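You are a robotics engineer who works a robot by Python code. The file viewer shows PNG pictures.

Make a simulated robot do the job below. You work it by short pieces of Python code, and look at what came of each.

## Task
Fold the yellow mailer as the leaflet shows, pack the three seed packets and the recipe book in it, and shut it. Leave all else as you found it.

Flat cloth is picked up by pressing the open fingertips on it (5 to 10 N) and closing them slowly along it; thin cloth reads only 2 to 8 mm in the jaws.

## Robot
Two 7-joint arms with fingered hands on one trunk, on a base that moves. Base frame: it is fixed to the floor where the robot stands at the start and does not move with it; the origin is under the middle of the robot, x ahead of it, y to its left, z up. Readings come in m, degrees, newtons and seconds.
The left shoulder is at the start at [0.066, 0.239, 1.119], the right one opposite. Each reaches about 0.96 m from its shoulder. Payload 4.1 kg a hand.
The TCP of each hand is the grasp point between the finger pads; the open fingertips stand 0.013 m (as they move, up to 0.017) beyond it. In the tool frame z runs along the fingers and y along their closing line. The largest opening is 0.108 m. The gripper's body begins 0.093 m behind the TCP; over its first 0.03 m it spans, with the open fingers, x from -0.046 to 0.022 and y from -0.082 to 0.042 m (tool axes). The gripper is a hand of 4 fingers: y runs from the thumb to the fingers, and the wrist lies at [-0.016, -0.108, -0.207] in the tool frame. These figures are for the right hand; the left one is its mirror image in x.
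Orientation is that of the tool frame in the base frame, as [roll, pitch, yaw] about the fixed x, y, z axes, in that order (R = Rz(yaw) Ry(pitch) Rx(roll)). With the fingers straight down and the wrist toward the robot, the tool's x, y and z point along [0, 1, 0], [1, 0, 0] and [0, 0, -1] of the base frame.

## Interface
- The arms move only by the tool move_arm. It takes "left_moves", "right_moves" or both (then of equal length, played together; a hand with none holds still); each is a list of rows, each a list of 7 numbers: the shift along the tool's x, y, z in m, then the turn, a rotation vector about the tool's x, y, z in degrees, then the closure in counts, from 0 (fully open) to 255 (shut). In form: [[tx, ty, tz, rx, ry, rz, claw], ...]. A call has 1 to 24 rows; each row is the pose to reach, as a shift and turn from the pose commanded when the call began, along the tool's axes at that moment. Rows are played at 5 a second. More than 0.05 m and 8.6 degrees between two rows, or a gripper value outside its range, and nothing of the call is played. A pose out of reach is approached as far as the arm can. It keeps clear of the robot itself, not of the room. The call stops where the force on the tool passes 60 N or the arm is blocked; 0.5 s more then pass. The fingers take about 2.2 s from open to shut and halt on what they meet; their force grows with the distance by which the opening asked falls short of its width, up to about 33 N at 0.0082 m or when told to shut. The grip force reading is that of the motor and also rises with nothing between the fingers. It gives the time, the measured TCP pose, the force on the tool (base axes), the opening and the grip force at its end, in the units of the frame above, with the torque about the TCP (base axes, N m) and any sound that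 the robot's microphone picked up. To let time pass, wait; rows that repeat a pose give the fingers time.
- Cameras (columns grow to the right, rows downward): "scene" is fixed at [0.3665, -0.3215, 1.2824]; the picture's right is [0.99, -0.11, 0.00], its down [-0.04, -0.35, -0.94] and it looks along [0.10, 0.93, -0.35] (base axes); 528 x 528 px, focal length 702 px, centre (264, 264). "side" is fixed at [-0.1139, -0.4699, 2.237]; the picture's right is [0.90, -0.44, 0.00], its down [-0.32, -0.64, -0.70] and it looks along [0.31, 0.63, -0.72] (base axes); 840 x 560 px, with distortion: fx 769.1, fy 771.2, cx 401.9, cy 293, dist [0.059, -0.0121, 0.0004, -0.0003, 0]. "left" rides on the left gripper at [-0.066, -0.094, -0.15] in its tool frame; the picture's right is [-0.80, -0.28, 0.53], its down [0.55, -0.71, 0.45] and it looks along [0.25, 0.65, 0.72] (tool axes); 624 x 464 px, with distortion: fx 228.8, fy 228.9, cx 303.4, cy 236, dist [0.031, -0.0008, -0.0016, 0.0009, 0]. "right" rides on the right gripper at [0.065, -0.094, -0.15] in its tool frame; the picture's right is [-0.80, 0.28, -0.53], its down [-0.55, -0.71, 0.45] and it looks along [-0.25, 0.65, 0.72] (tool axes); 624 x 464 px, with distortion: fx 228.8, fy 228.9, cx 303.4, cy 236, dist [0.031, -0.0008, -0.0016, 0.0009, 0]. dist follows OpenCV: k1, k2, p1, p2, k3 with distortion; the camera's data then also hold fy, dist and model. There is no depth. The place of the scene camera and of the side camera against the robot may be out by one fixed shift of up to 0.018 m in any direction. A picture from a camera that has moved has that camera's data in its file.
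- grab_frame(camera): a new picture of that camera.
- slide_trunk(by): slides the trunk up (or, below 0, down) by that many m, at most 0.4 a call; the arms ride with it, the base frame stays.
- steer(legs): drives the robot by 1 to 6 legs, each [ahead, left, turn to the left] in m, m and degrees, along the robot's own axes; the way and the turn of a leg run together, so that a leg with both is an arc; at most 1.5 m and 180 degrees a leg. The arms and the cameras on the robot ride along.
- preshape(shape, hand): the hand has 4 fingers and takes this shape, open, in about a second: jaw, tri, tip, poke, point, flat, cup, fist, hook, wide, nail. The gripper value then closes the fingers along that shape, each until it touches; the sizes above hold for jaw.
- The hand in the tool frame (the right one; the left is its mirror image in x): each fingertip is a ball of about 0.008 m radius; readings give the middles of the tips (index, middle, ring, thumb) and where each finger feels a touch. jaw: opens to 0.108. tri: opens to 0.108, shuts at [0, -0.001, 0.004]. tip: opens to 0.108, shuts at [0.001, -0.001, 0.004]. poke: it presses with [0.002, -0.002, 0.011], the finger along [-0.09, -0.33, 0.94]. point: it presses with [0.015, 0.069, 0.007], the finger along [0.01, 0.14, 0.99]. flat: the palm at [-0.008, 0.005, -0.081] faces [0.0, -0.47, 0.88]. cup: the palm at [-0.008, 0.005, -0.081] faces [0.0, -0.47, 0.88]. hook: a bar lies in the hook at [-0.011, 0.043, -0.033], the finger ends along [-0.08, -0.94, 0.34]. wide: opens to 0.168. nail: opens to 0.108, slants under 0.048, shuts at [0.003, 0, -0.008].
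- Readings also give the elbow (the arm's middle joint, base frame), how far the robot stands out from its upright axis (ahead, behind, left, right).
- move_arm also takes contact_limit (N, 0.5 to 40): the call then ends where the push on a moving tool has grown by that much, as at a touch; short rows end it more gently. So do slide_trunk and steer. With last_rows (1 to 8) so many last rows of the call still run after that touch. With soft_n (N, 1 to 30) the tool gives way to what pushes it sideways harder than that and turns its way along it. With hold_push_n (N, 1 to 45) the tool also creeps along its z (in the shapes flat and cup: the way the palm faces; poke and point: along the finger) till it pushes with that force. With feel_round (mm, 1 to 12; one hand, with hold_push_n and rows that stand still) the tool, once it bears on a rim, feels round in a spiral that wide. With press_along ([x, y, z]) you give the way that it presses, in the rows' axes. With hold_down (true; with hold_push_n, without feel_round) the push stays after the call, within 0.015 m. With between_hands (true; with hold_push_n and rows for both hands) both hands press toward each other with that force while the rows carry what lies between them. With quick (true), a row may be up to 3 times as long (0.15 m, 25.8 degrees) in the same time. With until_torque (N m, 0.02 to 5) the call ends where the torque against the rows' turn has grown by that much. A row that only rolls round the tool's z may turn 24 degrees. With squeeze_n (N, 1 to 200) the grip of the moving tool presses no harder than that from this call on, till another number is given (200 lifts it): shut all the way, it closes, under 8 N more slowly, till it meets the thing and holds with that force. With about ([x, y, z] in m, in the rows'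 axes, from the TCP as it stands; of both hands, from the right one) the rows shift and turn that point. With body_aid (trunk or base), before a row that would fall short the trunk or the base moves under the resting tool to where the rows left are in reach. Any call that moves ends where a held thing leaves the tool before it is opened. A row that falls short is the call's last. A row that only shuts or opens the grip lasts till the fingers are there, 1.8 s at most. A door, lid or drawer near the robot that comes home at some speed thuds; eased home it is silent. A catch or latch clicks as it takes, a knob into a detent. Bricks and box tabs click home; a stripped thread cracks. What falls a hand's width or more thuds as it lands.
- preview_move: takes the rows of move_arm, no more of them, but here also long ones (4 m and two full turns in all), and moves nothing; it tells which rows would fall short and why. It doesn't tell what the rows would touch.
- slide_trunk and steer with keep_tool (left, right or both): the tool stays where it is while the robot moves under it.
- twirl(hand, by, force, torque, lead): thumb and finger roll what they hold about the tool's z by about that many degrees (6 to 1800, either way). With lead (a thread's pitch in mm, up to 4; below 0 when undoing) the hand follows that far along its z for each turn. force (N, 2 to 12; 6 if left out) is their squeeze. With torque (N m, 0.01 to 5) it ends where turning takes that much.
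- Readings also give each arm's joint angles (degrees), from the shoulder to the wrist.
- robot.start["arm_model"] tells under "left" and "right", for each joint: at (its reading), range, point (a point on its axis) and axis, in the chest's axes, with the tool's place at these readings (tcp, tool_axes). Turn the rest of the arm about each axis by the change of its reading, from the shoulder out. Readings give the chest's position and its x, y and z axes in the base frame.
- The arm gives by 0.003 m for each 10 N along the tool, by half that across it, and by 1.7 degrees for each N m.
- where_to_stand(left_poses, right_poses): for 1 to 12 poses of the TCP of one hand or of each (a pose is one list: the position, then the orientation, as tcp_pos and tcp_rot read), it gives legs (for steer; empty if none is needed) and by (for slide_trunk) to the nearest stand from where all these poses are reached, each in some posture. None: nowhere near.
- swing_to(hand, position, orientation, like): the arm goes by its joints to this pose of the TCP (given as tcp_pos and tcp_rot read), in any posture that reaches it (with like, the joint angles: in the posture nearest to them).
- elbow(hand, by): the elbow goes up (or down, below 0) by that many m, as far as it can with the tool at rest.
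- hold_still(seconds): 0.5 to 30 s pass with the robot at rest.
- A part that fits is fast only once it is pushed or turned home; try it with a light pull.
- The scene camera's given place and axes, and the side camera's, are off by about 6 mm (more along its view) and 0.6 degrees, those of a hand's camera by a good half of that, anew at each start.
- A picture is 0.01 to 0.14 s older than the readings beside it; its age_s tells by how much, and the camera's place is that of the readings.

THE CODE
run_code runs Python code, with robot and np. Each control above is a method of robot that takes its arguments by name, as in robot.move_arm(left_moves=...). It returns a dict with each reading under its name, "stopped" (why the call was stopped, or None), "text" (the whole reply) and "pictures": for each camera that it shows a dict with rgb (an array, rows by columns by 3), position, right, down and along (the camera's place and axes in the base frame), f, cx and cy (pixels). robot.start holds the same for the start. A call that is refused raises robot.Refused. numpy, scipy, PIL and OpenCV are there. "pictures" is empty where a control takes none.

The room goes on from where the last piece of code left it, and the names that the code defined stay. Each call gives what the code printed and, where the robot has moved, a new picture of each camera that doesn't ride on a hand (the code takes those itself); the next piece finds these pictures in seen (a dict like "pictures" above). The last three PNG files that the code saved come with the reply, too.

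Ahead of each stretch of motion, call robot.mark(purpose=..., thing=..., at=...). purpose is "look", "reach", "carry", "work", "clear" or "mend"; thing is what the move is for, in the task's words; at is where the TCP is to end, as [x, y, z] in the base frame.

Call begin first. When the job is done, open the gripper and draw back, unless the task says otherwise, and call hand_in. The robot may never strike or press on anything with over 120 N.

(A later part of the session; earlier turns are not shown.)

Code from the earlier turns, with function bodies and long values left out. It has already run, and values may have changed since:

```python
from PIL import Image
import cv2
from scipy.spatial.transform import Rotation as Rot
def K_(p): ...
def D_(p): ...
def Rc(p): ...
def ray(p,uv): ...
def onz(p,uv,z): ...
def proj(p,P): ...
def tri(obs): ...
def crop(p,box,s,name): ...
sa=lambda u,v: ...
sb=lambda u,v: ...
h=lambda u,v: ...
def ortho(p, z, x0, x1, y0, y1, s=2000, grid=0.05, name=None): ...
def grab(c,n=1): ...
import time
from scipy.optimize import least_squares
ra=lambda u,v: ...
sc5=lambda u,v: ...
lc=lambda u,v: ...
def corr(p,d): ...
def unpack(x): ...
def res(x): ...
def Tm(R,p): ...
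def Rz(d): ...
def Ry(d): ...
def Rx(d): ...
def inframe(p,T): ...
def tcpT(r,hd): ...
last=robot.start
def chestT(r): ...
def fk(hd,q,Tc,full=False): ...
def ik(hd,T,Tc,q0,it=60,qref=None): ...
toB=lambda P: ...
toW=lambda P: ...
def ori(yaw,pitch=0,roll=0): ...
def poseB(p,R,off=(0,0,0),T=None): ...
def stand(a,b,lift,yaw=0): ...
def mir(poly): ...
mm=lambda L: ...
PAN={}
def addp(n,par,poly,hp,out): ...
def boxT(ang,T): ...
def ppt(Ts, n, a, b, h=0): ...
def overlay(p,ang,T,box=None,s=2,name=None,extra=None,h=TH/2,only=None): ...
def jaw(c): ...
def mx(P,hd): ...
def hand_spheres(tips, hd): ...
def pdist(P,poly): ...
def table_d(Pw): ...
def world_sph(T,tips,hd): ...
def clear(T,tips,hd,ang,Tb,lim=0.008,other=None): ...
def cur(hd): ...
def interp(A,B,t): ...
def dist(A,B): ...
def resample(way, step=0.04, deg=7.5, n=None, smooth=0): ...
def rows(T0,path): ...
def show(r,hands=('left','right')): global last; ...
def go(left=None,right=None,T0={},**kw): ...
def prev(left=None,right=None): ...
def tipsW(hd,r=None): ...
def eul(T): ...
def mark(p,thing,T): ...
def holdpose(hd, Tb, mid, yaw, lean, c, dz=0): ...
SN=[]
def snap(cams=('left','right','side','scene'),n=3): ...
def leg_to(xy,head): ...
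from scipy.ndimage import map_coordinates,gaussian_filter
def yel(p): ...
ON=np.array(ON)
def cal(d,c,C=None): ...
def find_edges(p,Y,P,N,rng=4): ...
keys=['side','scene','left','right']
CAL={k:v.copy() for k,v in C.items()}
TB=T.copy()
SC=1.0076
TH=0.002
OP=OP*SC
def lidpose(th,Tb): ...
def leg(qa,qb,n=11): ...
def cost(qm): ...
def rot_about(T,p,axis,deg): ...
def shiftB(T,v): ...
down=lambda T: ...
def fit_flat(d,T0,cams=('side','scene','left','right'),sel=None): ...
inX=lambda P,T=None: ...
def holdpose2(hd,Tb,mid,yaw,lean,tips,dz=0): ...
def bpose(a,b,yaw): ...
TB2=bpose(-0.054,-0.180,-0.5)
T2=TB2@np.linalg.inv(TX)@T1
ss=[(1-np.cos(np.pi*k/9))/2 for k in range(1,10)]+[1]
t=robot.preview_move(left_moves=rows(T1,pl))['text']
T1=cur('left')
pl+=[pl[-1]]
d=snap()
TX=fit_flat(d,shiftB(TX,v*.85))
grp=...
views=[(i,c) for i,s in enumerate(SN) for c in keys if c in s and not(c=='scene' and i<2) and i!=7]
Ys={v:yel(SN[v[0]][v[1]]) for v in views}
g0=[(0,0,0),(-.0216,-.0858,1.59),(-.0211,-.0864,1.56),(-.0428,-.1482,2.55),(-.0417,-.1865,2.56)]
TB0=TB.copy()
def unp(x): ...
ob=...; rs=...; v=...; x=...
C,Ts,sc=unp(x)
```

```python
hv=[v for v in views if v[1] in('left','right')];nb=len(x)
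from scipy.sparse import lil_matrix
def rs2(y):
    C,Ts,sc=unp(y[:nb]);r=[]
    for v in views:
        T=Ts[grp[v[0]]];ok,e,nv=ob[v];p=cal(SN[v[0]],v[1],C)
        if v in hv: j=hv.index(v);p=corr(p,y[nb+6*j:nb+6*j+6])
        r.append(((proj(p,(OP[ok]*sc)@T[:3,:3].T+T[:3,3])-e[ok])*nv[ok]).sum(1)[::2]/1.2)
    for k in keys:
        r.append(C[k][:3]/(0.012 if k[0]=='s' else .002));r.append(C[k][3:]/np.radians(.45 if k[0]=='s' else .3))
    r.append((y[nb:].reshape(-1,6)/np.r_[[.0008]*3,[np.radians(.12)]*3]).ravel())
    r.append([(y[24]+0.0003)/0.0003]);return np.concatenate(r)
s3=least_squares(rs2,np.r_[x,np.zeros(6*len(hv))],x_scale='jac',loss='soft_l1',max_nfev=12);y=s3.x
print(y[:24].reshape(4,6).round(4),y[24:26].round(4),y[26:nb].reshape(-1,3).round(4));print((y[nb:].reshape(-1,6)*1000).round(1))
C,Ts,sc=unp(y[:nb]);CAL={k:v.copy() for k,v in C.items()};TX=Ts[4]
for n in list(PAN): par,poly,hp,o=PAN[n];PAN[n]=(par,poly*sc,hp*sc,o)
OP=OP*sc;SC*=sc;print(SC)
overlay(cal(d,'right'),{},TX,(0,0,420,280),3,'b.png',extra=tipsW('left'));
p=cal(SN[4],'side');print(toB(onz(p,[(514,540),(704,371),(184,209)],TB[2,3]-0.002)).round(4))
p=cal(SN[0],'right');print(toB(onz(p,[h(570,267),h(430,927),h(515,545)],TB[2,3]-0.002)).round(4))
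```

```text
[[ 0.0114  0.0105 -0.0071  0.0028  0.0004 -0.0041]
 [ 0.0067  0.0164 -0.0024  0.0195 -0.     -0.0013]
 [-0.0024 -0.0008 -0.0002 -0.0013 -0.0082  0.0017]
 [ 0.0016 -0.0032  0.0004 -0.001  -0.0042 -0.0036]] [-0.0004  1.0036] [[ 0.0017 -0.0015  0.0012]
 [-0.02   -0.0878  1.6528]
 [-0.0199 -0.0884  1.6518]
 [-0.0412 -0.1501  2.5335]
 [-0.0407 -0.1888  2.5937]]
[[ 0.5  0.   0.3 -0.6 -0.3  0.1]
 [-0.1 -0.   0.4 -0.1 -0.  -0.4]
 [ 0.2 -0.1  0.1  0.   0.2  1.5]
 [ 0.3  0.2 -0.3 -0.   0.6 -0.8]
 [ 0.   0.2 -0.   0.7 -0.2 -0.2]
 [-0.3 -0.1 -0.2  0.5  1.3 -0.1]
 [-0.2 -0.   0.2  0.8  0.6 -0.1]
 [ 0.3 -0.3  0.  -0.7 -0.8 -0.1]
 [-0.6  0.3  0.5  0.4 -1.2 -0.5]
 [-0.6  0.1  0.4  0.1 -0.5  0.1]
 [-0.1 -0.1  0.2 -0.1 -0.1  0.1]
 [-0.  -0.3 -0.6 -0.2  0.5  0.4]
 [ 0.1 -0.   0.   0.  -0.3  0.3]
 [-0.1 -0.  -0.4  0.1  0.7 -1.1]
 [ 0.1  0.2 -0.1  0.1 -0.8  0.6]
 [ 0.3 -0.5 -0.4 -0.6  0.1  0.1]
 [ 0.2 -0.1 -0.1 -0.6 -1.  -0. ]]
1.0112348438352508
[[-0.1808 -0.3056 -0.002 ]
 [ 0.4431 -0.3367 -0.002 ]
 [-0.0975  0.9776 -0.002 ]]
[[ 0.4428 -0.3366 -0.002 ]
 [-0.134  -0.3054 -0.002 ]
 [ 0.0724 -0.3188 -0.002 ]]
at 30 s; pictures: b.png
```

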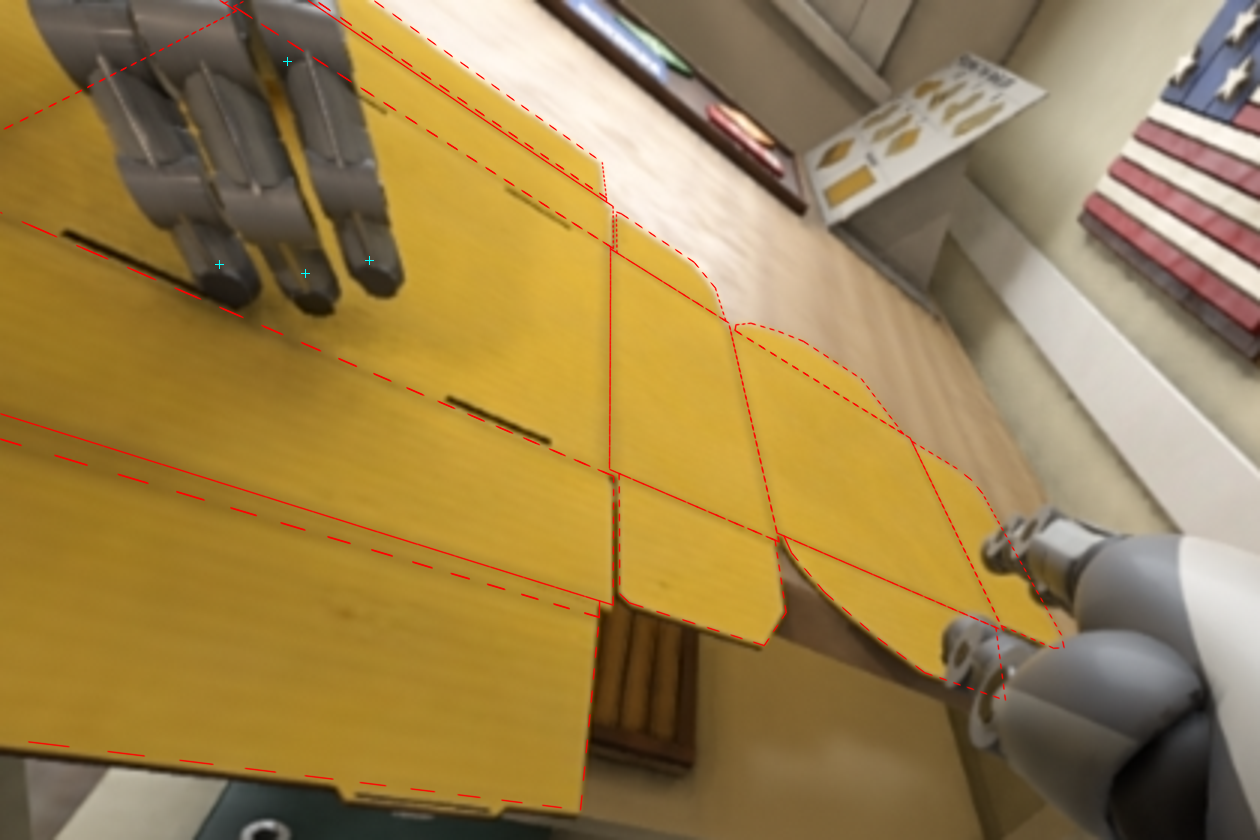

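```python
def table_d(Pw):
    P=toB(Pw);dx=np.maximum((-0.162+0.06*P[:,1])-P[:,0],0);dy=np.maximum((-0.3125-0.0545*P[:,0])-P[:,1],0);dz=P[:,2]+TH
    return np.where((dx==0)&(dy==0),dz,np.sqrt(dx**2+dy**2+np.maximum(dz,0)**2))
FLAT=np.array([[0.0137,0.1042,-0.0269],[-0.0109,0.1149,-0.0208],[-0.0348,0.1058,-0.0255],[0.0138,0.0528,-0.0296]]);MID=FLAT[1];IDX=FLAT[0]
HB=75.5e-3*SC
def lidpose(th,Tb):
    f=lambda v:np.interp(th,[0,10,20,30,45,60,90,125],v)
    r=f([.147,.147,.14,.125,.108,.098,.092,.09]);b=f([-.160,-.160,-.135,-.105,-.088,-.085,-.085,-.085]);hh=f([-.013,-.013,-.018,-.016,-.011,-.010,-.010,-.010])
    Ts=boxT({'back':th},np.eye(4));p=ppt(Ts,'back',HB+r,b,hh)
    return poseB(p,ori(f([68,69,73,82,93,102,110,112]),f([15,15,15,15,15,14,10,5]),f([0,0,0,0,0,0,0,5])),IDX,Tb)
Tc=chestT(last);q=np.array(last['right_joint angles'])
Lnow=(cur('left'),mx(last['left_fingertips'],'left'),'left')
for th in(0,10,20,30,45,60,75,90,105,120):
    T=lidpose(th,TX);q,e=ik('right',T,Tc,q);_,P,_=fk('right',q,Tc,True)
    print(th,q.round(),round(e,3),'wr',toB(P[5])[0].round(2),clear(T,FLAT,'right',{'back':th},TX,0.008,Lnow),clear(*Lnow,{'back':th,'lid':5},TX,0.015).keys())
T0_=lidpose(0,TX);print(toB(FLAT@T0_[:3,:3].T+T0_[:3,3]).round(3))
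```

```text
0 [ 48.  30. -15.  34.  90. -74. -88.] 0.025 wr [ 0.11 -0.57  0.11] {'wR': 'idx2:-2', 'table': 'mid2:3'} dict_keys(['base', 'outR', 'table'])
10 [ 50.  31. -16.  34.  90. -76. -87.] 0.018 wr [ 0.12 -0.58  0.14] {'wR': 'idx2:-2', 'table': 'mid2:7'} dict_keys(['base', 'outR', 'table'])
20 [ 52.  30. -17.  33.  90. -78. -88.] 0.01 wr [ 0.13 -0.56  0.15] {'wR': 'idx2:-8'} dict_keys(['base', 'outR', 'table'])
30 [ 54.  29. -18.  34.  91. -84. -90.] 0.01 wr [ 0.15 -0.53  0.17] {'lid': 'idx2:5', 'wR': 'idx1:-11'} dict_keys(['base', 'outR', 'table'])
45 [ 57.  29. -20.  34.  91. -92. -94.] 0.011 wr [ 0.16 -0.51  0.19] {'lid': 'idx2:-3', 'wR': 'idx1:-12'} dict_keys(['base', 'outR', 'table'])
60 [ 59.  28. -22.  34.  91. -98. -98.] 0.012 wr [ 0.17 -0.5   0.21] {'lid': 'idx2:0', 'wR': 'palm:-3'} dict_keys(['base', 'outR', 'table'])
75 [  61.   28.  -24.   32.   90. -101. -101.] 0.0 wr [ 0.18 -0.49  0.22] {'lid': 'idx2:1', 'wR': 'idx2:4'} dict_keys(['base', 'outR', 'table'])
90 [  55.   30.  -24.   47.   91. -103.  -95.] 0.0 wr [ 0.17 -0.48  0.23] {'lid': 'idx2:1', 'wR': 'idx2:8'} dict_keys(['base', 'outR', 'table'])
105 [  51.   33.  -24.   58.   91. -104.  -89.] 0.0 wr [ 0.15 -0.47  0.24] {'lid': 'idx2:1'} dict_keys(['base', 'outR', 'table'])
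120 [  48.   34.  -25.   65.   91. -105.  -84.] 0.0 wr [ 0.14 -0.46  0.24] {'lid': 'idx2:1'} dict_keys(['base', 'outR', 'table'])
[[ 0.19  -0.338 -0.014]
 [ 0.217 -0.335 -0.018]
 [ 0.236 -0.353 -0.015]
 [ 0.173 -0.386 -0.025]]
at 30 s; pictures: none, as the robot has not moved
```

```python
Ta=shiftB(T0_,[-0.005,-0.032,-0.010]);Tb_=shiftB(T0_,[0,-0.001,-0.010]);Tu=shiftB(Ta,[-0.005,-0.004,0.04])
for T in(Tu,Ta,Tb_):print(clear(T,FLAT,'right',{},TX,0.012))
pa=resample([(cur('right'),0),(Tu,0),(Ta,0)],0.025,7,smooth=1)+resample([(Ta,0),(Tb_,0)],0.011)
pb=[(lidpose(t,TX),0) for t in(0,4,8,12,16,20,25,30,35,40,45)]
full=[(lidpose(t,TX),0) for t in(60,75,90,105)]
t=robot.preview_move(right_moves=rows(cur('right'),pa+pb+full))['text'];print(len(pa+pb),t)
if t.startswith('every'):
    mark('reach','yellow mailer: under the lid',Tb_)
    go(right=pa,contact_limit=6) if False else go(right=pa)
    d=snap(('right','side'));print(toB(tipsW('right')).round(3));overlay(cal(d,'right'),{},TX,(100,60,450,330),3,'b.png',extra=tipsW('right'))
```

```text
{}
{}
{'wR': 'idx2:8', 'table': 'mid2:4'}
19 right hand would fall short: row 3, 4, 5, 6, 7, 8, 9, 10, 11, 12, 13, 14, 15, 16, 17, 18, 19, 20 (row 3: the arm is stretched; short by 0.006 m and 0.0 degrees; another posture of the arm reaches the last pose; with body_aid the robot looks for a place from which the rows are in reach)
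right fingertips at the last pose, as now bent (base frame): [[0.575, 0.137, 0.931], [0.585, 0.161, 0.926], [0.61, 0.169, 0.928], [0.607, 0.098, 0.928]]
at 30 s; pictures: scene, side
```

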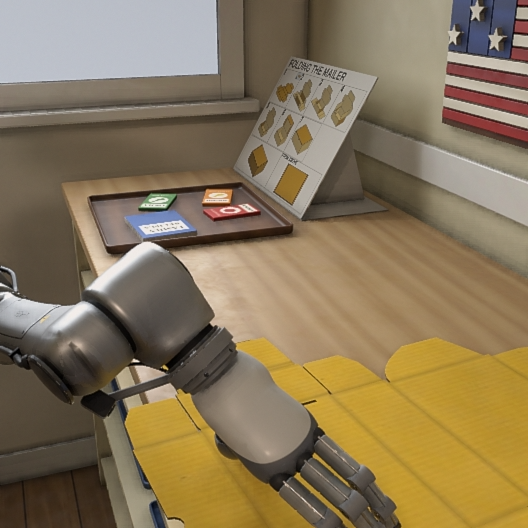

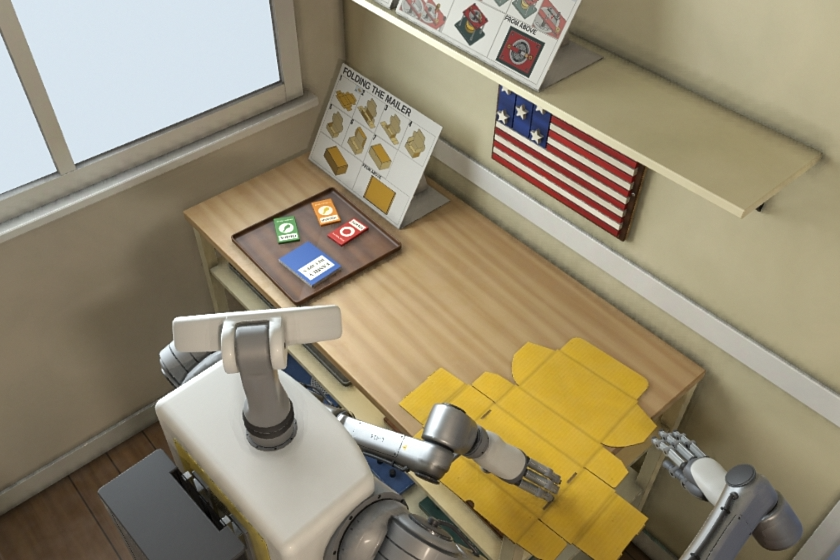

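```python
def lidpose(th,Tb):
    f=lambda v:np.interp(th,[0,10,20,30,45,60,90,125],v)
    r=f([.147,.147,.138,.122,.105,.095,.09,.09]);b=f([-.1575,-.1575,-.135,-.105,-.088,-.085,-.085,-.085]);hh=f([-.013,-.013,-.018,-.016,-.011,-.010,-.010,-.010])
    Ts=boxT({'back':th},np.eye(4));p=ppt(Ts,'back',HB+r,b,hh)
    return poseB(p,ori(f([52,54,60,69,80,90,104,108]),f([13,13,13,13,13,12,10,5]),f([0,0,0,0,0,0,0,5])),IDX,Tb)
q=np.array(last['right_joint angles'])
for th in(0,10,20,30,45,60,75,90,105,120):
    T=lidpose(th,TX);q,e=ik('right',T,Tc,q);print(th,q.round(),round(e,3),clear(T,FLAT,'right',{'back':th},TX,0.008,Lnow))
T0_=lidpose(0,TX);print(toB(FLAT@T0_[:3,:3].T+T0_[:3,3]).round(3))
Ta=shiftB(T0_,[-0.005,-0.034,-0.010]);Tb_=shiftB(T0_,[0,-0.001,-0.010]);Tu=shiftB(Ta,[-0.005,-0.004,0.04])
for T in(Tu,Ta,Tb_):print(clear(T,FLAT,'right',{},TX,0.015))
pa=resample([(cur('right'),0),(Tu,0),(Ta,0)],0.025,7,smooth=1)+resample([(Ta,0),(Tb_,0)],0.011)
pb=[(lidpose(t,TX),0) for t in(0,4,8,12,16,20,25,30,35,40,45)]
full=[(lidpose(t,TX),0) for t in(60,75,90,105)]
t=robot.preview_move(right_moves=rows(cur('right'),pa+pb+full))['text'];print(len(pa+pb),t)
if t.startswith('every'):
    mark('reach','yellow mailer: under the lid',Tb_)
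    go(right=pa)
    d=snap(('right','side'));print(toB(tipsW('right')).round(3));overlay(cal(d,'right'),{},TX,(100,60,450,330),3,'b.png',extra=tipsW('right'))
```

```text
0 [ 35.  34. -19.  60.  83. -58. -60.] 0.0 {'wR': 'idx2:-4', 'table': 'idx2:5'}
10 [ 37.  36. -19.  62.  84. -61. -60.] 0.0 {'wR': 'idx2:-5'}
20 [ 39.  36. -19.  62.  86. -66. -62.] 0.0 {'wR': 'idx2:-10'}
30 [ 41.  35. -21.  62.  89. -72. -67.] 0.0 {'lid': 'idx2:3', 'wR': 'mid1:-11'}
45 [ 44.  35. -22.  61.  93. -80. -73.] 0.0 {'lid': 'idx2:-7', 'wR': 'mid1:-13'}
60 [ 48.  35. -24.  56.  95. -88. -80.] 0.0 {'lid': 'idx2:-4', 'wR': 'idx1:-12'}
75 [ 50.  35. -25.  57.  96. -93. -84.] 0.0 {'lid': 'idx2:0', 'wR': 'idx1:0'}
90 [ 51.  35. -26.  57.  96. -97. -87.] 0.0 {'lid': 'idx2:1', 'wR': 'idx2:6'}
105 [ 48.  37. -27.  64.  96. -98. -83.] 0.0 {'lid': 'idx2:1'}
120 [ 46.  38. -29.  70.  96. -99. -80.] 0.0 {'lid': 'idx2:1'}
[[ 0.19  -0.336 -0.014]
 [ 0.216 -0.341 -0.018]
 [ 0.23  -0.363 -0.015]
 [ 0.16  -0.377 -0.023]]
{}
{}
{'wR': 'idx2:6', 'table': 'idx2:6'}
20 every row is in reach
right fingertips at the last pose, as now bent (base frame): [[0.575, 0.137, 0.93], [0.587, 0.16, 0.925], [0.613, 0.166, 0.927], [0.604, 0.095, 0.926]]
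t 32.3 stopped: None {'left_still pressing with': 11, "right joints allow a turn about the tool's z of": [170.0, -20.0]}
  left B [ -73.7 -206.   -10.7] F [ 1.3  4.3 11.4] M [-0.13  0.07  0.01] w 0.1677 g 0.1 q [ 24  11 -62 109   3 -67  -7] elb [-0.34  0.17  0.08] {'left_touch': [[-0.0122, 0.0941, -0.0147], None, None, [0.0078, -0.0907, -0.0112]]}
  right B [ 145.6 -423.   -73.2] F [-0.1  0.7  0. ] M [-0.03 -0.01 -0.02] w 0.1038 g 0.0 q [ 35  34 -18  58  83 -59 -63] elb [-0.26 -0.52  0.18] {}
[[ 0.19  -0.337 -0.024]
 [ 0.217 -0.342 -0.027]
 [ 0.23  -0.364 -0.025]
 [ 0.16  -0.378 -0.032]]
at 32 s; pictures: scene, side, b.png
```

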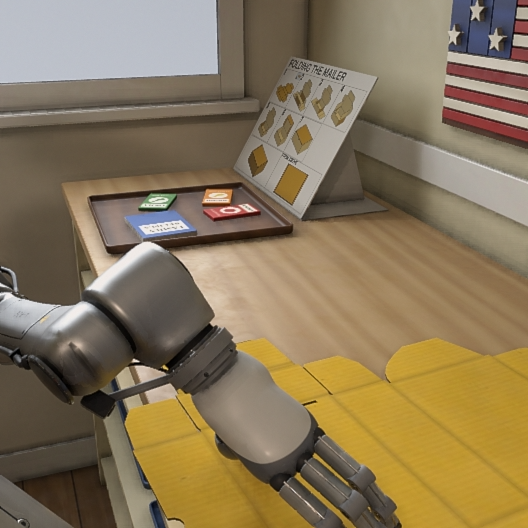

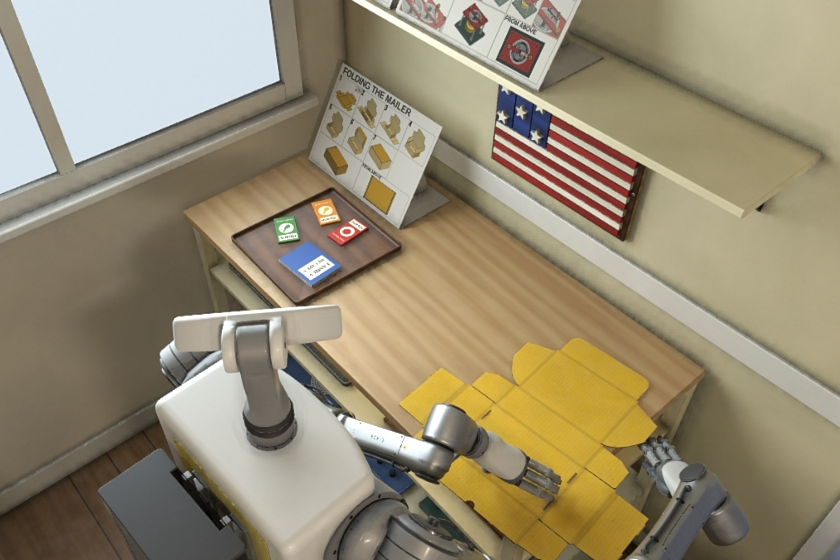

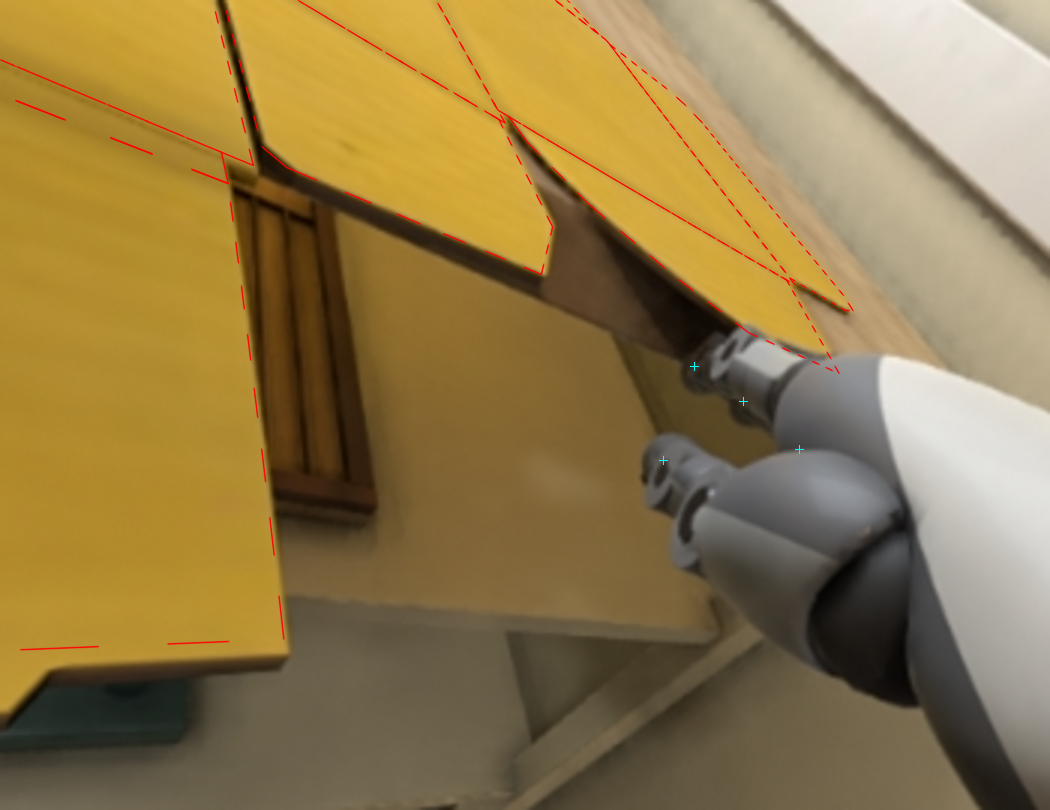

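```python
mark('work','yellow mailer: fold the back wall up',pb[-1][0])
go(right=pb)
d=snap();print(toB(tipsW('right')).round(3));A={'back':45}
overlay(cal(d,'right'),A,TX,None,2,'a.png',extra=tipsW('right'));overlay(cal(d,'left'),A,TX,None,2,'b.png');overlay(cal(d,'side'),A,TX,(380,290,720,560),3.5,'c.png');
```

```text
t 35.1 stopped: None {'left_still pressing with': 11, "right joints allow a turn about the tool's z of": [220.0, -30.0]}
  left B [ -74.  -205.2   -7.5] F [-1.1  5.4 12.2] M [-0.38  0.    0.32] w 0.1678 g 0.0 q [ 24  11 -62 109   3 -67  -6] elb [-0.34  0.17  0.08] {'left_touch': [[-0.0107, 0.0945, -0.0155], None, None, [0.0079, -0.0905, -0.0109]]}
  right B [ 125.2 -366.3   14.1] F [ 2.4 -3.  -2.1] M [ 0.09  0.17 -0.12] w 0.0002 g 0.0 q [ 44  35 -20  61  92 -81 -73] elb [-0.22 -0.51  0.23] {'right_touch': [[0.0199, 0.0764, -0.0651], None, None, None]}
[[ 0.125 -0.27   0.067]
 [ 0.151 -0.262  0.061]
 [ 0.173 -0.275  0.063]
 [ 0.118 -0.32   0.055]]
at 35 s; pictures: scene, side, a.png, b.png, c.png
```

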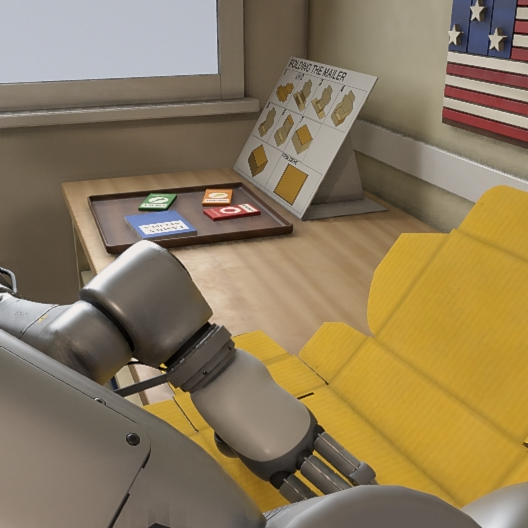

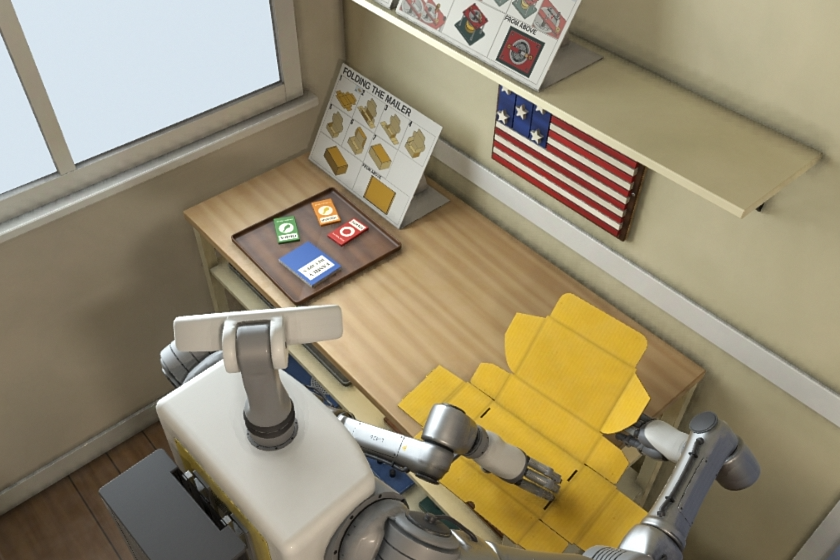

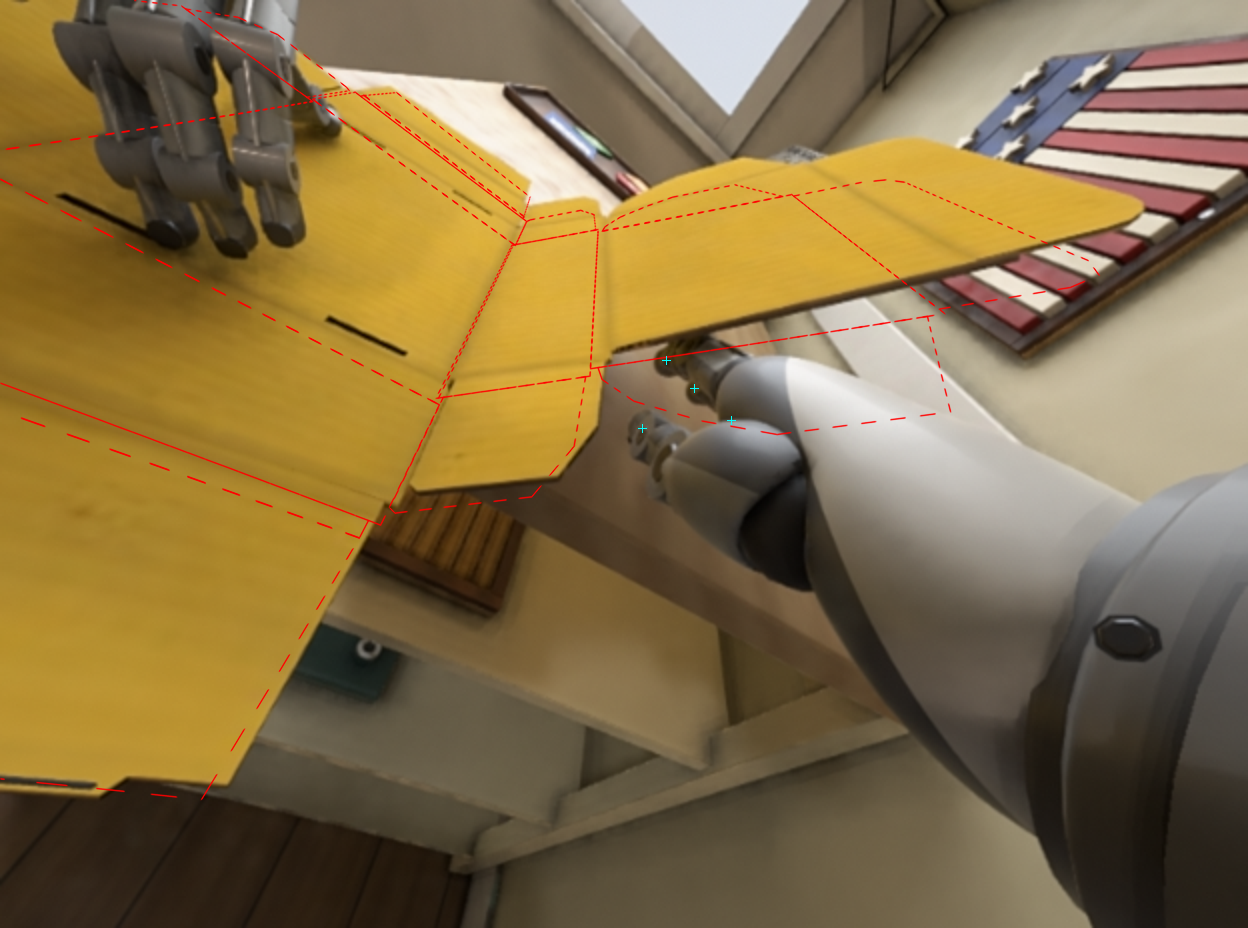

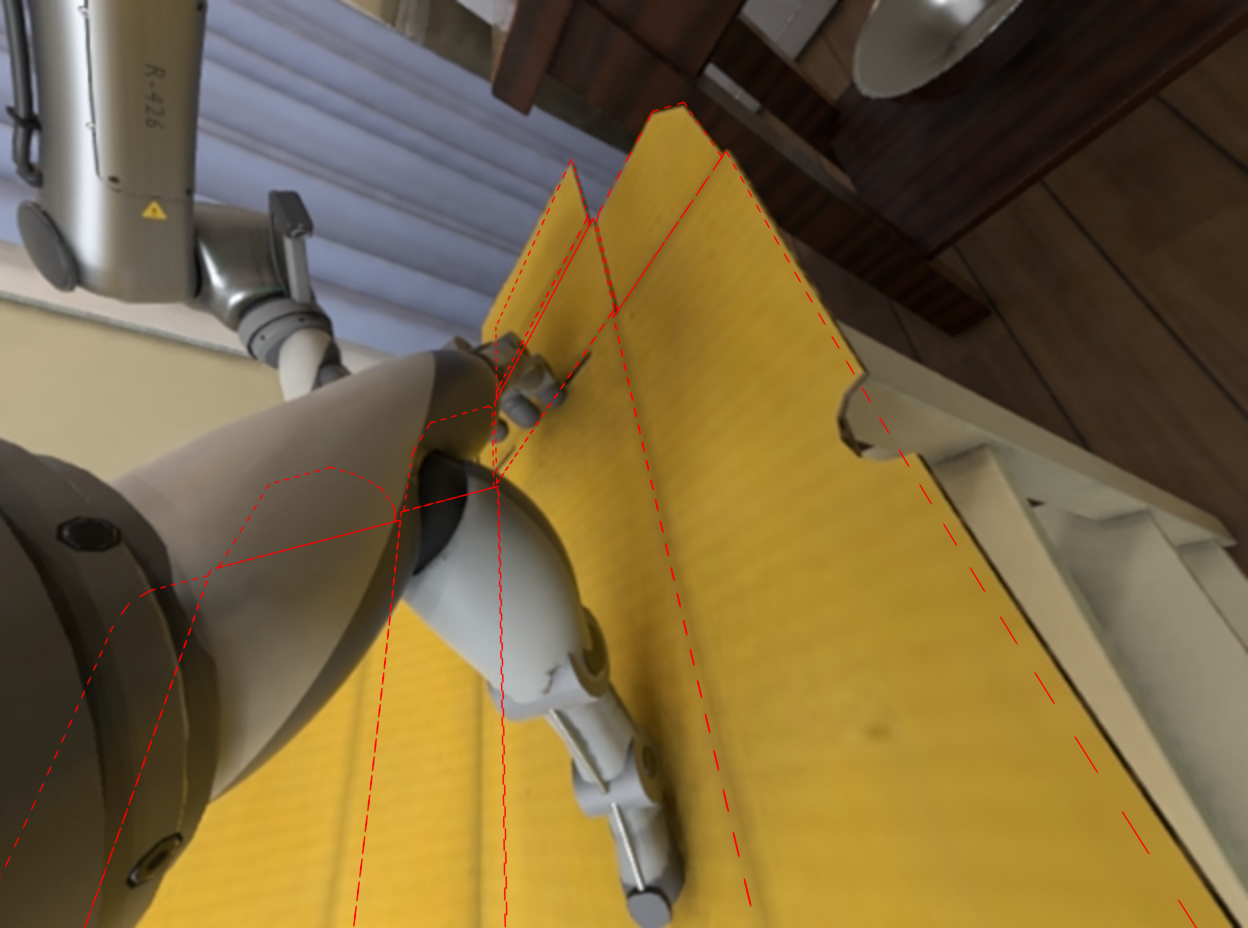

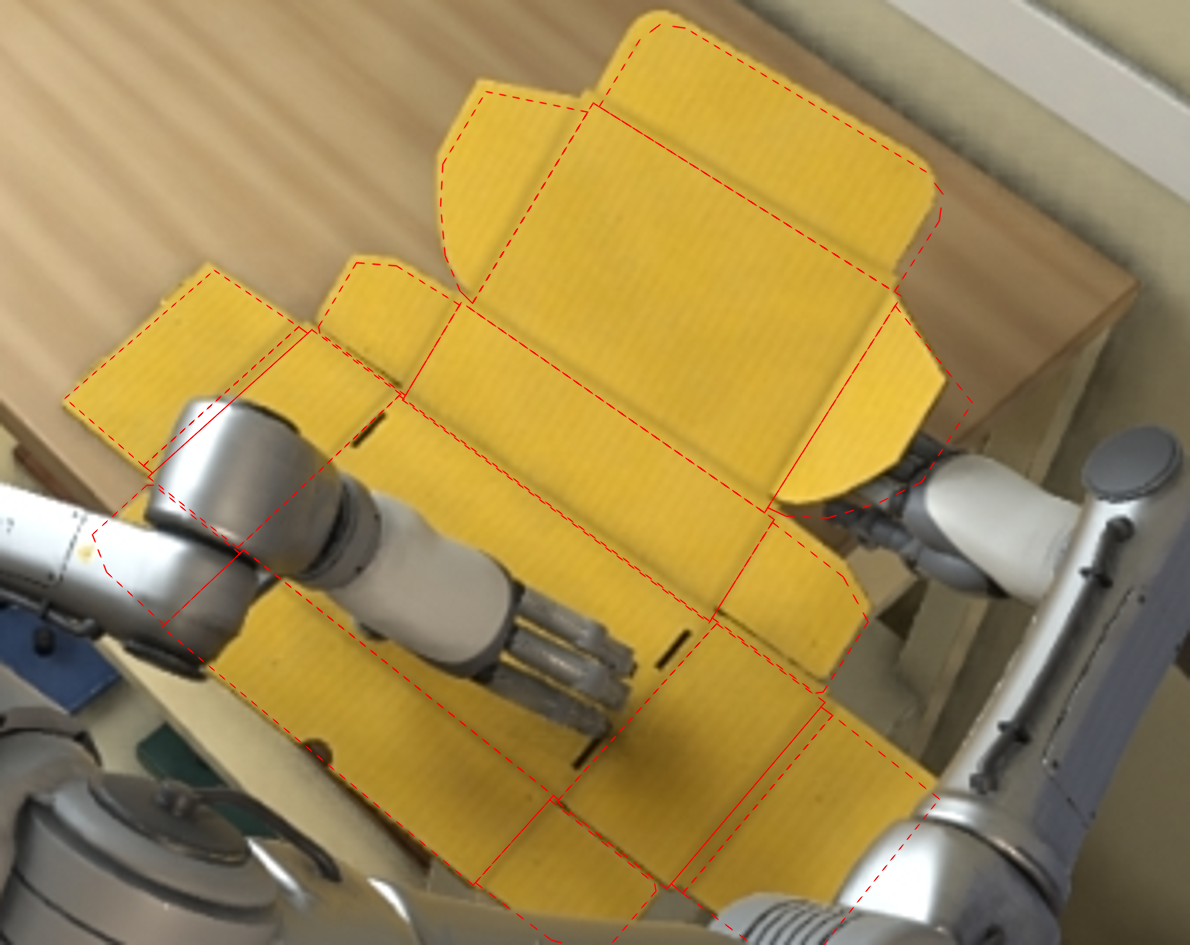

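```python
def edge_samples():
    E=[]
    for n,(par,poly,hp,o) in PAN.items():
        if n=='base':continue
        kids=[k for k in PAN if PAN[k][0]==n];cen=poly.mean(0)
        for i in range(len(poly)):
            A,B=poly[i],poly[(i+1)%len(poly)];hinge=False
            for k in [n]+kids:
                hp2,o2=PAN[k][2],PAN[k][3]
                if abs((A-hp2)@o2)<1e-4 and abs((B-hp2)@o2)<1e-4:hinge=True
            Ln=np.linalg.norm(B-A);u=(B-A)/Ln
            for t in np.arange(.004,Ln-.002,.006):
                P=A+u*t
                if n=='front' and abs(P[1])<.014 and not hinge:continue
                if n[:2]=='in' and abs(P[1])>.26 and .02<abs(P[0])<.06:continue
                E.append((n,*P,*u,hinge))
    return np.array([e[0] for e in E]),np.array([e[1:5] for e in E]),np.array([e[5] for e in E])
EN,EP,EH=edge_samples()
def edge_world(ang,T):
    Ts=boxT(ang,T);P=np.zeros((len(EN),3));U=np.zeros((len(EN),3))
    for n in PAN:
        m=EN==n
        if m.any():P[m]=np.c_[EP[m,:2],np.full(m.sum(),-TH/2)]@Ts[n][:3,:3].T+Ts[n][:3,3];U[m]=EP[m,2:]@Ts[n][:3,:2].T
    return P,U,Ts
def visible(p,P,Ts,r):
    o=np.array(p['position']);ok=np.ones(len(P),bool)
    for n in PAN:
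        Ti=np.linalg.inv(Ts[n]);a=Ti[:3,:3]@o+Ti[:3,3];b=P@Ti[:3,:3].T+Ti[:3,3];za=a[2]+TH/2;zb=b[:,2]+TH/2
        t=za/(za-zb+1e-12);Q=a+(b-a)*t[:,None];Q[:,2]=-TH/2
        ok&=~((t>0)&(t<1)&(np.abs(zb)>0.002)&(EN!=n)&(pdist(Q,PAN[n][1])+TH/2<0.001))
    for hd in('left','right'):
        N,Cc,rr=world_sph(tcpT(r,hd),mx(r[hd+'_fingertips'],hd),hd);Cc=Cc[N!='cam'] if np.linalg.norm(o-r[hd+'_tcp_pos'])<.21 else Cc;rr=rr[N!='cam'] if len(Cc)<len(rr) else rr
        _,J,_=fk(hd,r[hd+'_joint angles'],chestT(r),True);w=np.linspace(0,1,10)[:,None]
        if np.linalg.norm(o-r[hd+'_tcp_pos'])>.21: Cc=np.vstack([Cc,J[1]+(J[3]-J[1])*w,J[3]+(J[5]-J[3])*w]);rr=np.r_[rr,np.full(20,.062)]
        D=P-o;Ln=np.linalg.norm(D,axis=1);D/=Ln[:,None];V=Cc-o;s=D@V.T;d2=(V*V).sum(1)[None]-s*s
        ok&=~((d2<(rr[None]+.003)**2)&(s>0)&(s<Ln[:,None])).any(1)
    return ok
def fitbox(d,ang,T,free,cams=('side','scene','left','right'),pose='xyy',man=(),rngs=(7,5,4,3,2.5),prior=25):
    ps={c:cal(d,c) for c in cams};G={}
    for c in cams:
        a=np.log(d[c]['rgb'].astype(float)+25);G[c]=[gaussian_filter(a[...,k],.7) for k in range(3)]
    sp={'none':[1e-5]*3+[1e-3]*3,'xyy':[.01,.01,1e-4,.02,.02,3],'full':[.01,.01,.005,3,3,3]}[pose];sig=np.r_[sp,[prior]*len(free)]
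    def mk(x):
        x=x*sig;A=dict(ang)
        for k,v in zip(free,x[6:]):A[k]=ang.get(k,0)+v
        return A,T@Tm(Rot.from_rotvec(np.radians(x[3:6])).as_matrix(),x[:3])
    def rman(A,Tq):
        Ts=boxT(A,Tq);return [3*(proj(ps[c],ppt(Ts,n,a*SC/1000,b*SC/1000))[0]-uv) for c,n,a,b,uv in man]
    x=np.zeros(len(sig))
    if man: x=least_squares(lambda x:np.concatenate(rman(*mk(x))+[x]),x).x
    ob={}
    for rng in rngs:
        P,U,Ts=edge_world(*mk(x));ob={}
        for c in cams:
            p=ps[c];cc=(P-p['position'])@Rc(p).T;H,W=G[c][0].shape;uv=proj(p,P);tv=proj(p,P+U*.001)-uv;tv/=np.linalg.norm(tv,axis=1,keepdims=True)+1e-12;nv=np.c_[-tv[:,1],tv[:,0]]
            ok=~EH&(cc[:,2]>.03)&(np.hypot(cc[:,0],cc[:,1])<2*cc[:,2])&(uv[:,0]>5)&(uv[:,0]<W-6)&(uv[:,1]>5)&(uv[:,1]<H-6)&visible(p,P,Ts,d['r'])
            R_=rng*(1.5 if c in('left','right') else 1);ts=np.arange(-R_,R_+.01,.25);co=[uv[:,1,None]+nv[:,1,None]*ts,uv[:,0,None]+nv[:,0,None]*ts]
            S_=np.stack([map_coordinates(g,co,order=1,mode='nearest') for g in G[c]],-1);g=np.linalg.norm(S_[:,4:]-S_[:,:-4],axis=-1);tt=ts[2:-2]
            yl=(S_[...,0]+S_[...,1])/2-S_[...,2];ok&=(g.max(1)>0.04)&(np.maximum(yl[:,0],yl[:,-1])>0.55)
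            w=g**3*np.exp(-.5*(tt/R_)**2);j=w.argmax(1);w=w*(np.abs(tt[None]-tt[j][:,None])<2.2);t=(w*tt).sum(1)/(w.sum(1)+1e-12);ob[c]=(ok,uv+nv*t[:,None],nv)
        def rs(x):
            A,Tq=mk(x);P,_,_=edge_world(A,Tq)
            return np.concatenate([((proj(ps[c],P[o[0]])-o[1][o[0]])*o[2][o[0]]).sum(1) for c,o in ob.items() if o[0].any()]+rman(A,Tq)+[x])
        s=least_squares(rs,x,loss='cauchy',f_scale=.8,diff_step=None,max_nfev=15);x=s.x
    A,Tq=mk(x);D=np.linalg.inv(TB)@Tq
    print('box',(D[:3,3]*1000).round(1),'rpy',Rot.from_matrix(D[:3,:3]).as_euler('xyz',degrees=True).round(1),{k:(round(float(A[k]),1),int(sum((o[0]&(EN==k)).sum() for o in ob.values()))) for k in free},'res',np.median(np.abs(s.fun)).round(2) if ob else '')
    return A,Tq
def overlay2(d,c,A,T,box=None,s=2,name=None,extra=None):
    p=cal(d,c);im=overlay(p,None,None,box,s,None,extra);box=box or(0,0);P,U,Ts=edge_world(A,T);cc=(P-p['position'])@Rc(p).T
    ok=visible(p,P,Ts,d['r'])&(cc[:,2]>.02)&(np.hypot(cc[:,0],cc[:,1])<2.3*cc[:,2])
    for uv,hh in zip((proj(p,P[ok])+.5-np.array(box[:2]))*s-.5,EH[ok]):cv2.circle(im,(int(uv[0]*8),int(uv[1]*8)),9,(0,0,255) if hh else (255,0,0),-1,cv2.LINE_AA,3)
    if name:Image.fromarray(im).save(name)
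    return im
t0=time.time();A1,T1_=fitbox(d,{'back':44,'lid':8,'wR':22},TX@Tm(Ry(-2),[0,0,.003]),['back','lid','tuck','wR','wL','eBR','eBL','outL','outR','front'],pose='full');print(time.time()-t0)
overlay2(d,'right',A1,T1_,None,2,'a.png');overlay2(d,'side',A1,T1_,(380,280,720,560),3.5,'c.png');
```

```text
box [ -42.4 -190.4    6.3] rpy [-0.  -4.7  3.6] {'back': (38.2, 0), 'lid': (6.0, 0), 'tuck': (0.9, 113), 'wR': (27.5, 59), 'wL': (1.2, 99), 'eBR': (1.6, 62), 'eBL': (-0.1, 91), 'outL': (0.6, 37), 'outR': (-0.5, 35), 'front': (3.0, 44)} res 0.31
6.6522603034973145
at 35 s; pictures: a.png, c.png
```

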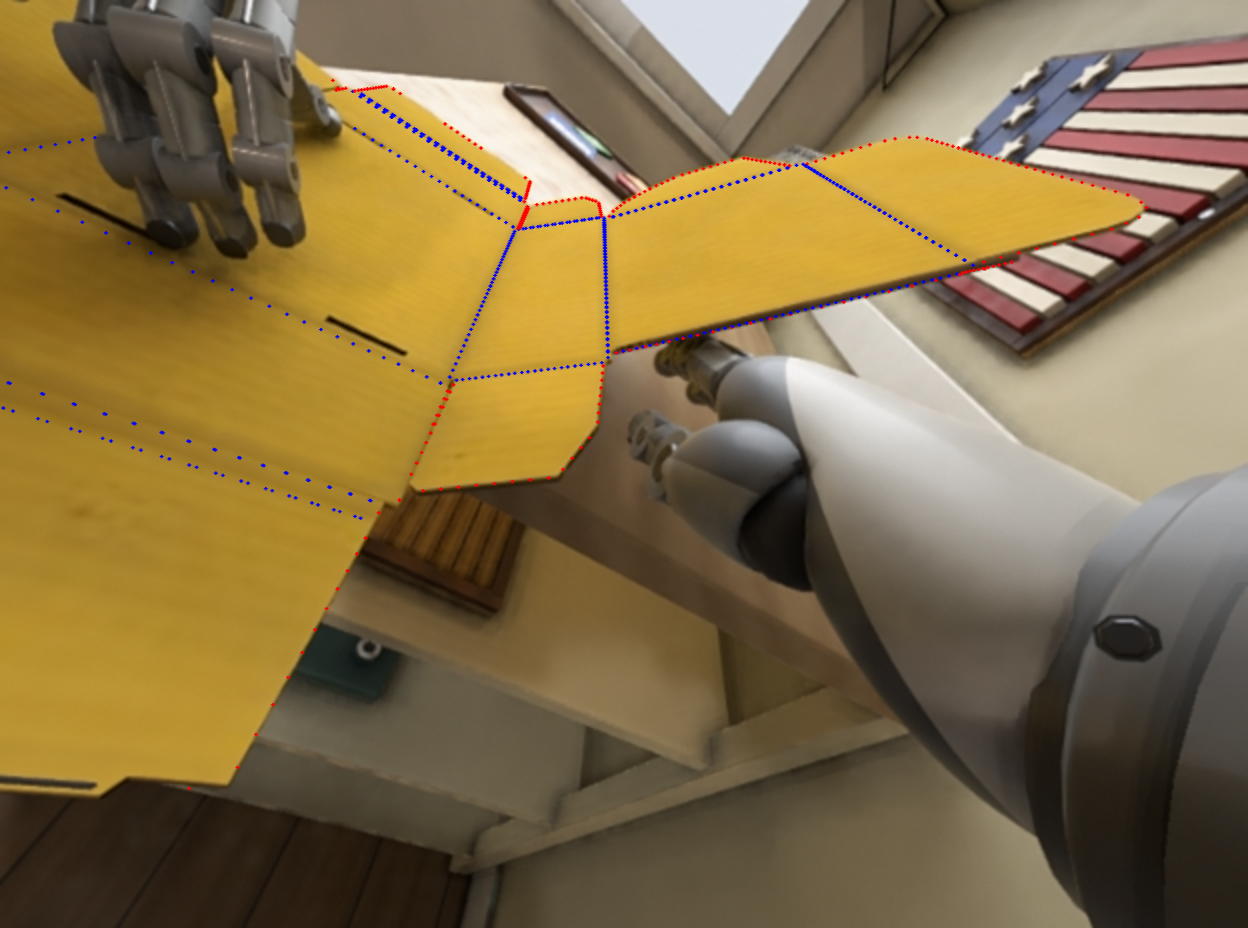

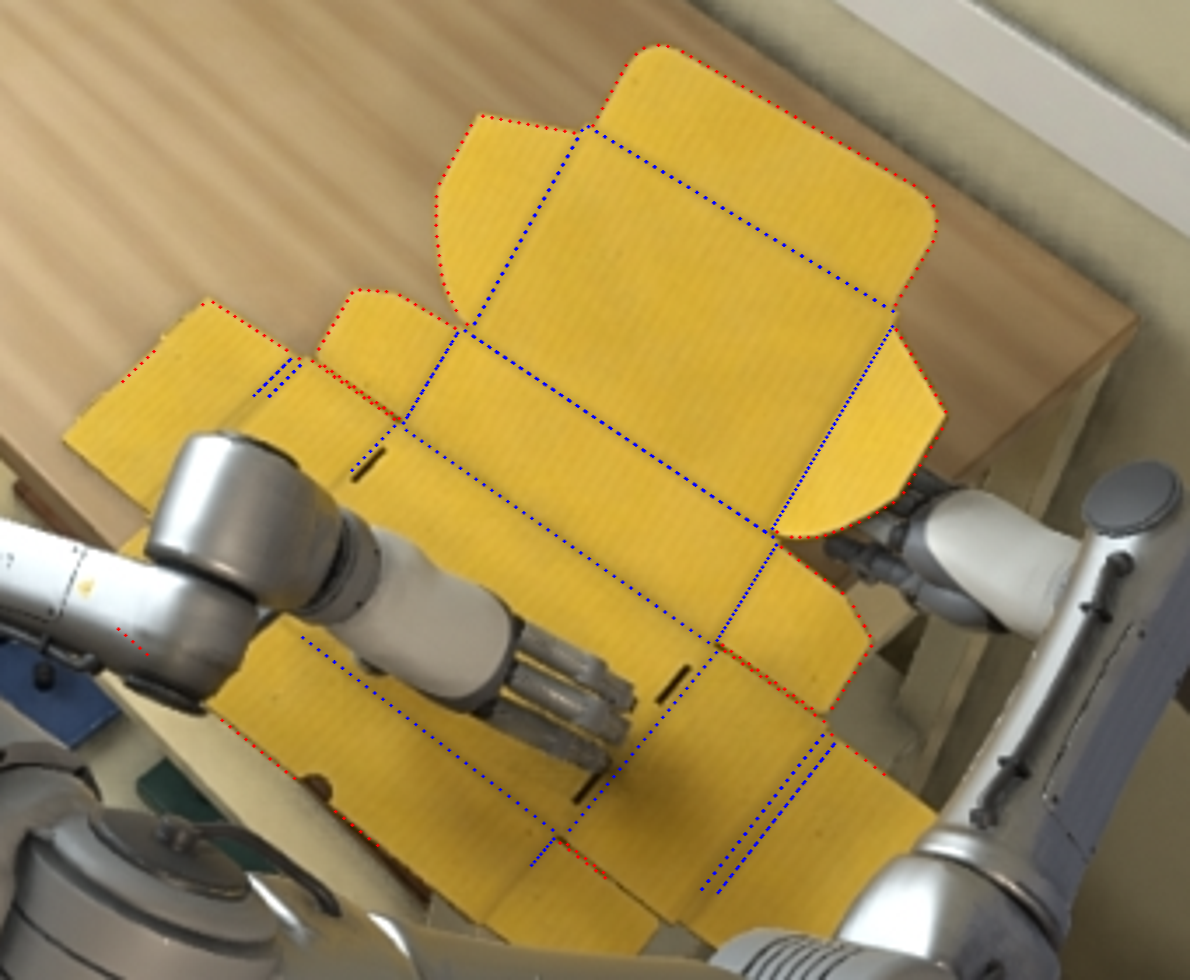

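```python
T1=cur('left');mark('work','yellow mailer: hold the base, fold the back wall up',lidpose(112,TX))
go(left=[(T1,0)]*4,hold_push_n=20,press_along=down(T1),hold_down=True)
TX=bpose(-0.0424,-0.1904,3.4)
pb=[(lidpose(t,TX),0) for t in(50,56,62,68,74,80,86,92,98,103,108,112,112)]
go(right=pb)
d=snap();A2,T2_=fitbox(d,{'back':108,'lid':6,'wR':15},TX,['back','lid','tuck','wR','wL','outL','outR','front'],pose='full',rngs=(12,9,7,5,3,2.5))
overlay2(d,'right',A2,T2_,None,2,'a.png');overlay2(d,'scene',A2,T2_,None,2,'b.png');overlay2(d,'side',A2,T2_,(380,280,720,560),3.5,'c.png');
```

```text
t 36.4 stopped: None {'left_mean force': [-1.8, 3.88, 16.18], 'left_still pressing with': 20, 'right_mean force': [2.06, -0.36, -2.63], "left joints allow a turn about the tool's z of": [240.0, -50.0]}
  left B [ -73.7 -204.8  -10.8] F [ 0.   3.1 17.5] M [-0.02  0.17  0.27] w 0.1677 g 0.0 q [ 24  11 -62 109   3 -67  -7] elb [-0.33  0.17  0.09] {'left_touch': [[-0.0116, 0.0938, -0.0145], None, None, [0.0077, -0.0903, -0.0114]]}
  right B [ 124.6 -365.6   12.7] F [ 1.7 -0.5 -3.1] M [-0.09  0.08 -0.06] w 0.0002 g 0.2 q [ 43  35 -20  61  92 -80 -73] elb [-0.22 -0.51  0.23] {'right_touch': [[0.0177, 0.0692, -0.0584], None, None, None]}
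t 39.4 stopped: None {'left_still pressing with': 20, "right joints allow a turn about the tool's z of": [170.0, -100.0]}
  left B [ -73.9 -205.1  -11. ] F [-0.6  2.8 20.5] M [-0.05  0.15  0.14] w 0.1678 g 0.0 q [ 24  11 -62 108   3 -67  -7] elb [-0.34  0.17  0.08] {'left_touch': [[-0.0123, 0.0943, -0.0165], None, None, [0.0085, -0.091, -0.0123]]}
  right B [  59.7 -362.5   48.8] F [1.8 0.9 1.3] M [ 0.09  0.12 -0.19] w 0.1037 g 0.1 q [  47   38  -27   68   96 -100  -81] elb [-0.21 -0.52  0.25] {'right_touch': [[0.0191, 0.109, -0.0227], None, None, None]}
box [ -43.2 -189.6   -0.3] rpy [0.1 0.4 3.3] {'back': (109.5, 0), 'lid': (3.4, 0), 'tuck': (2.4, 104), 'wR': (17.0, 87), 'wL': (-0.6, 91), 'outL': (0.9, 12), 'outR': (-0.2, 51), 'front': (0.8, 63)} res 0.43
at 39 s; pictures: scene, side, a.png, b.png, c.png
```

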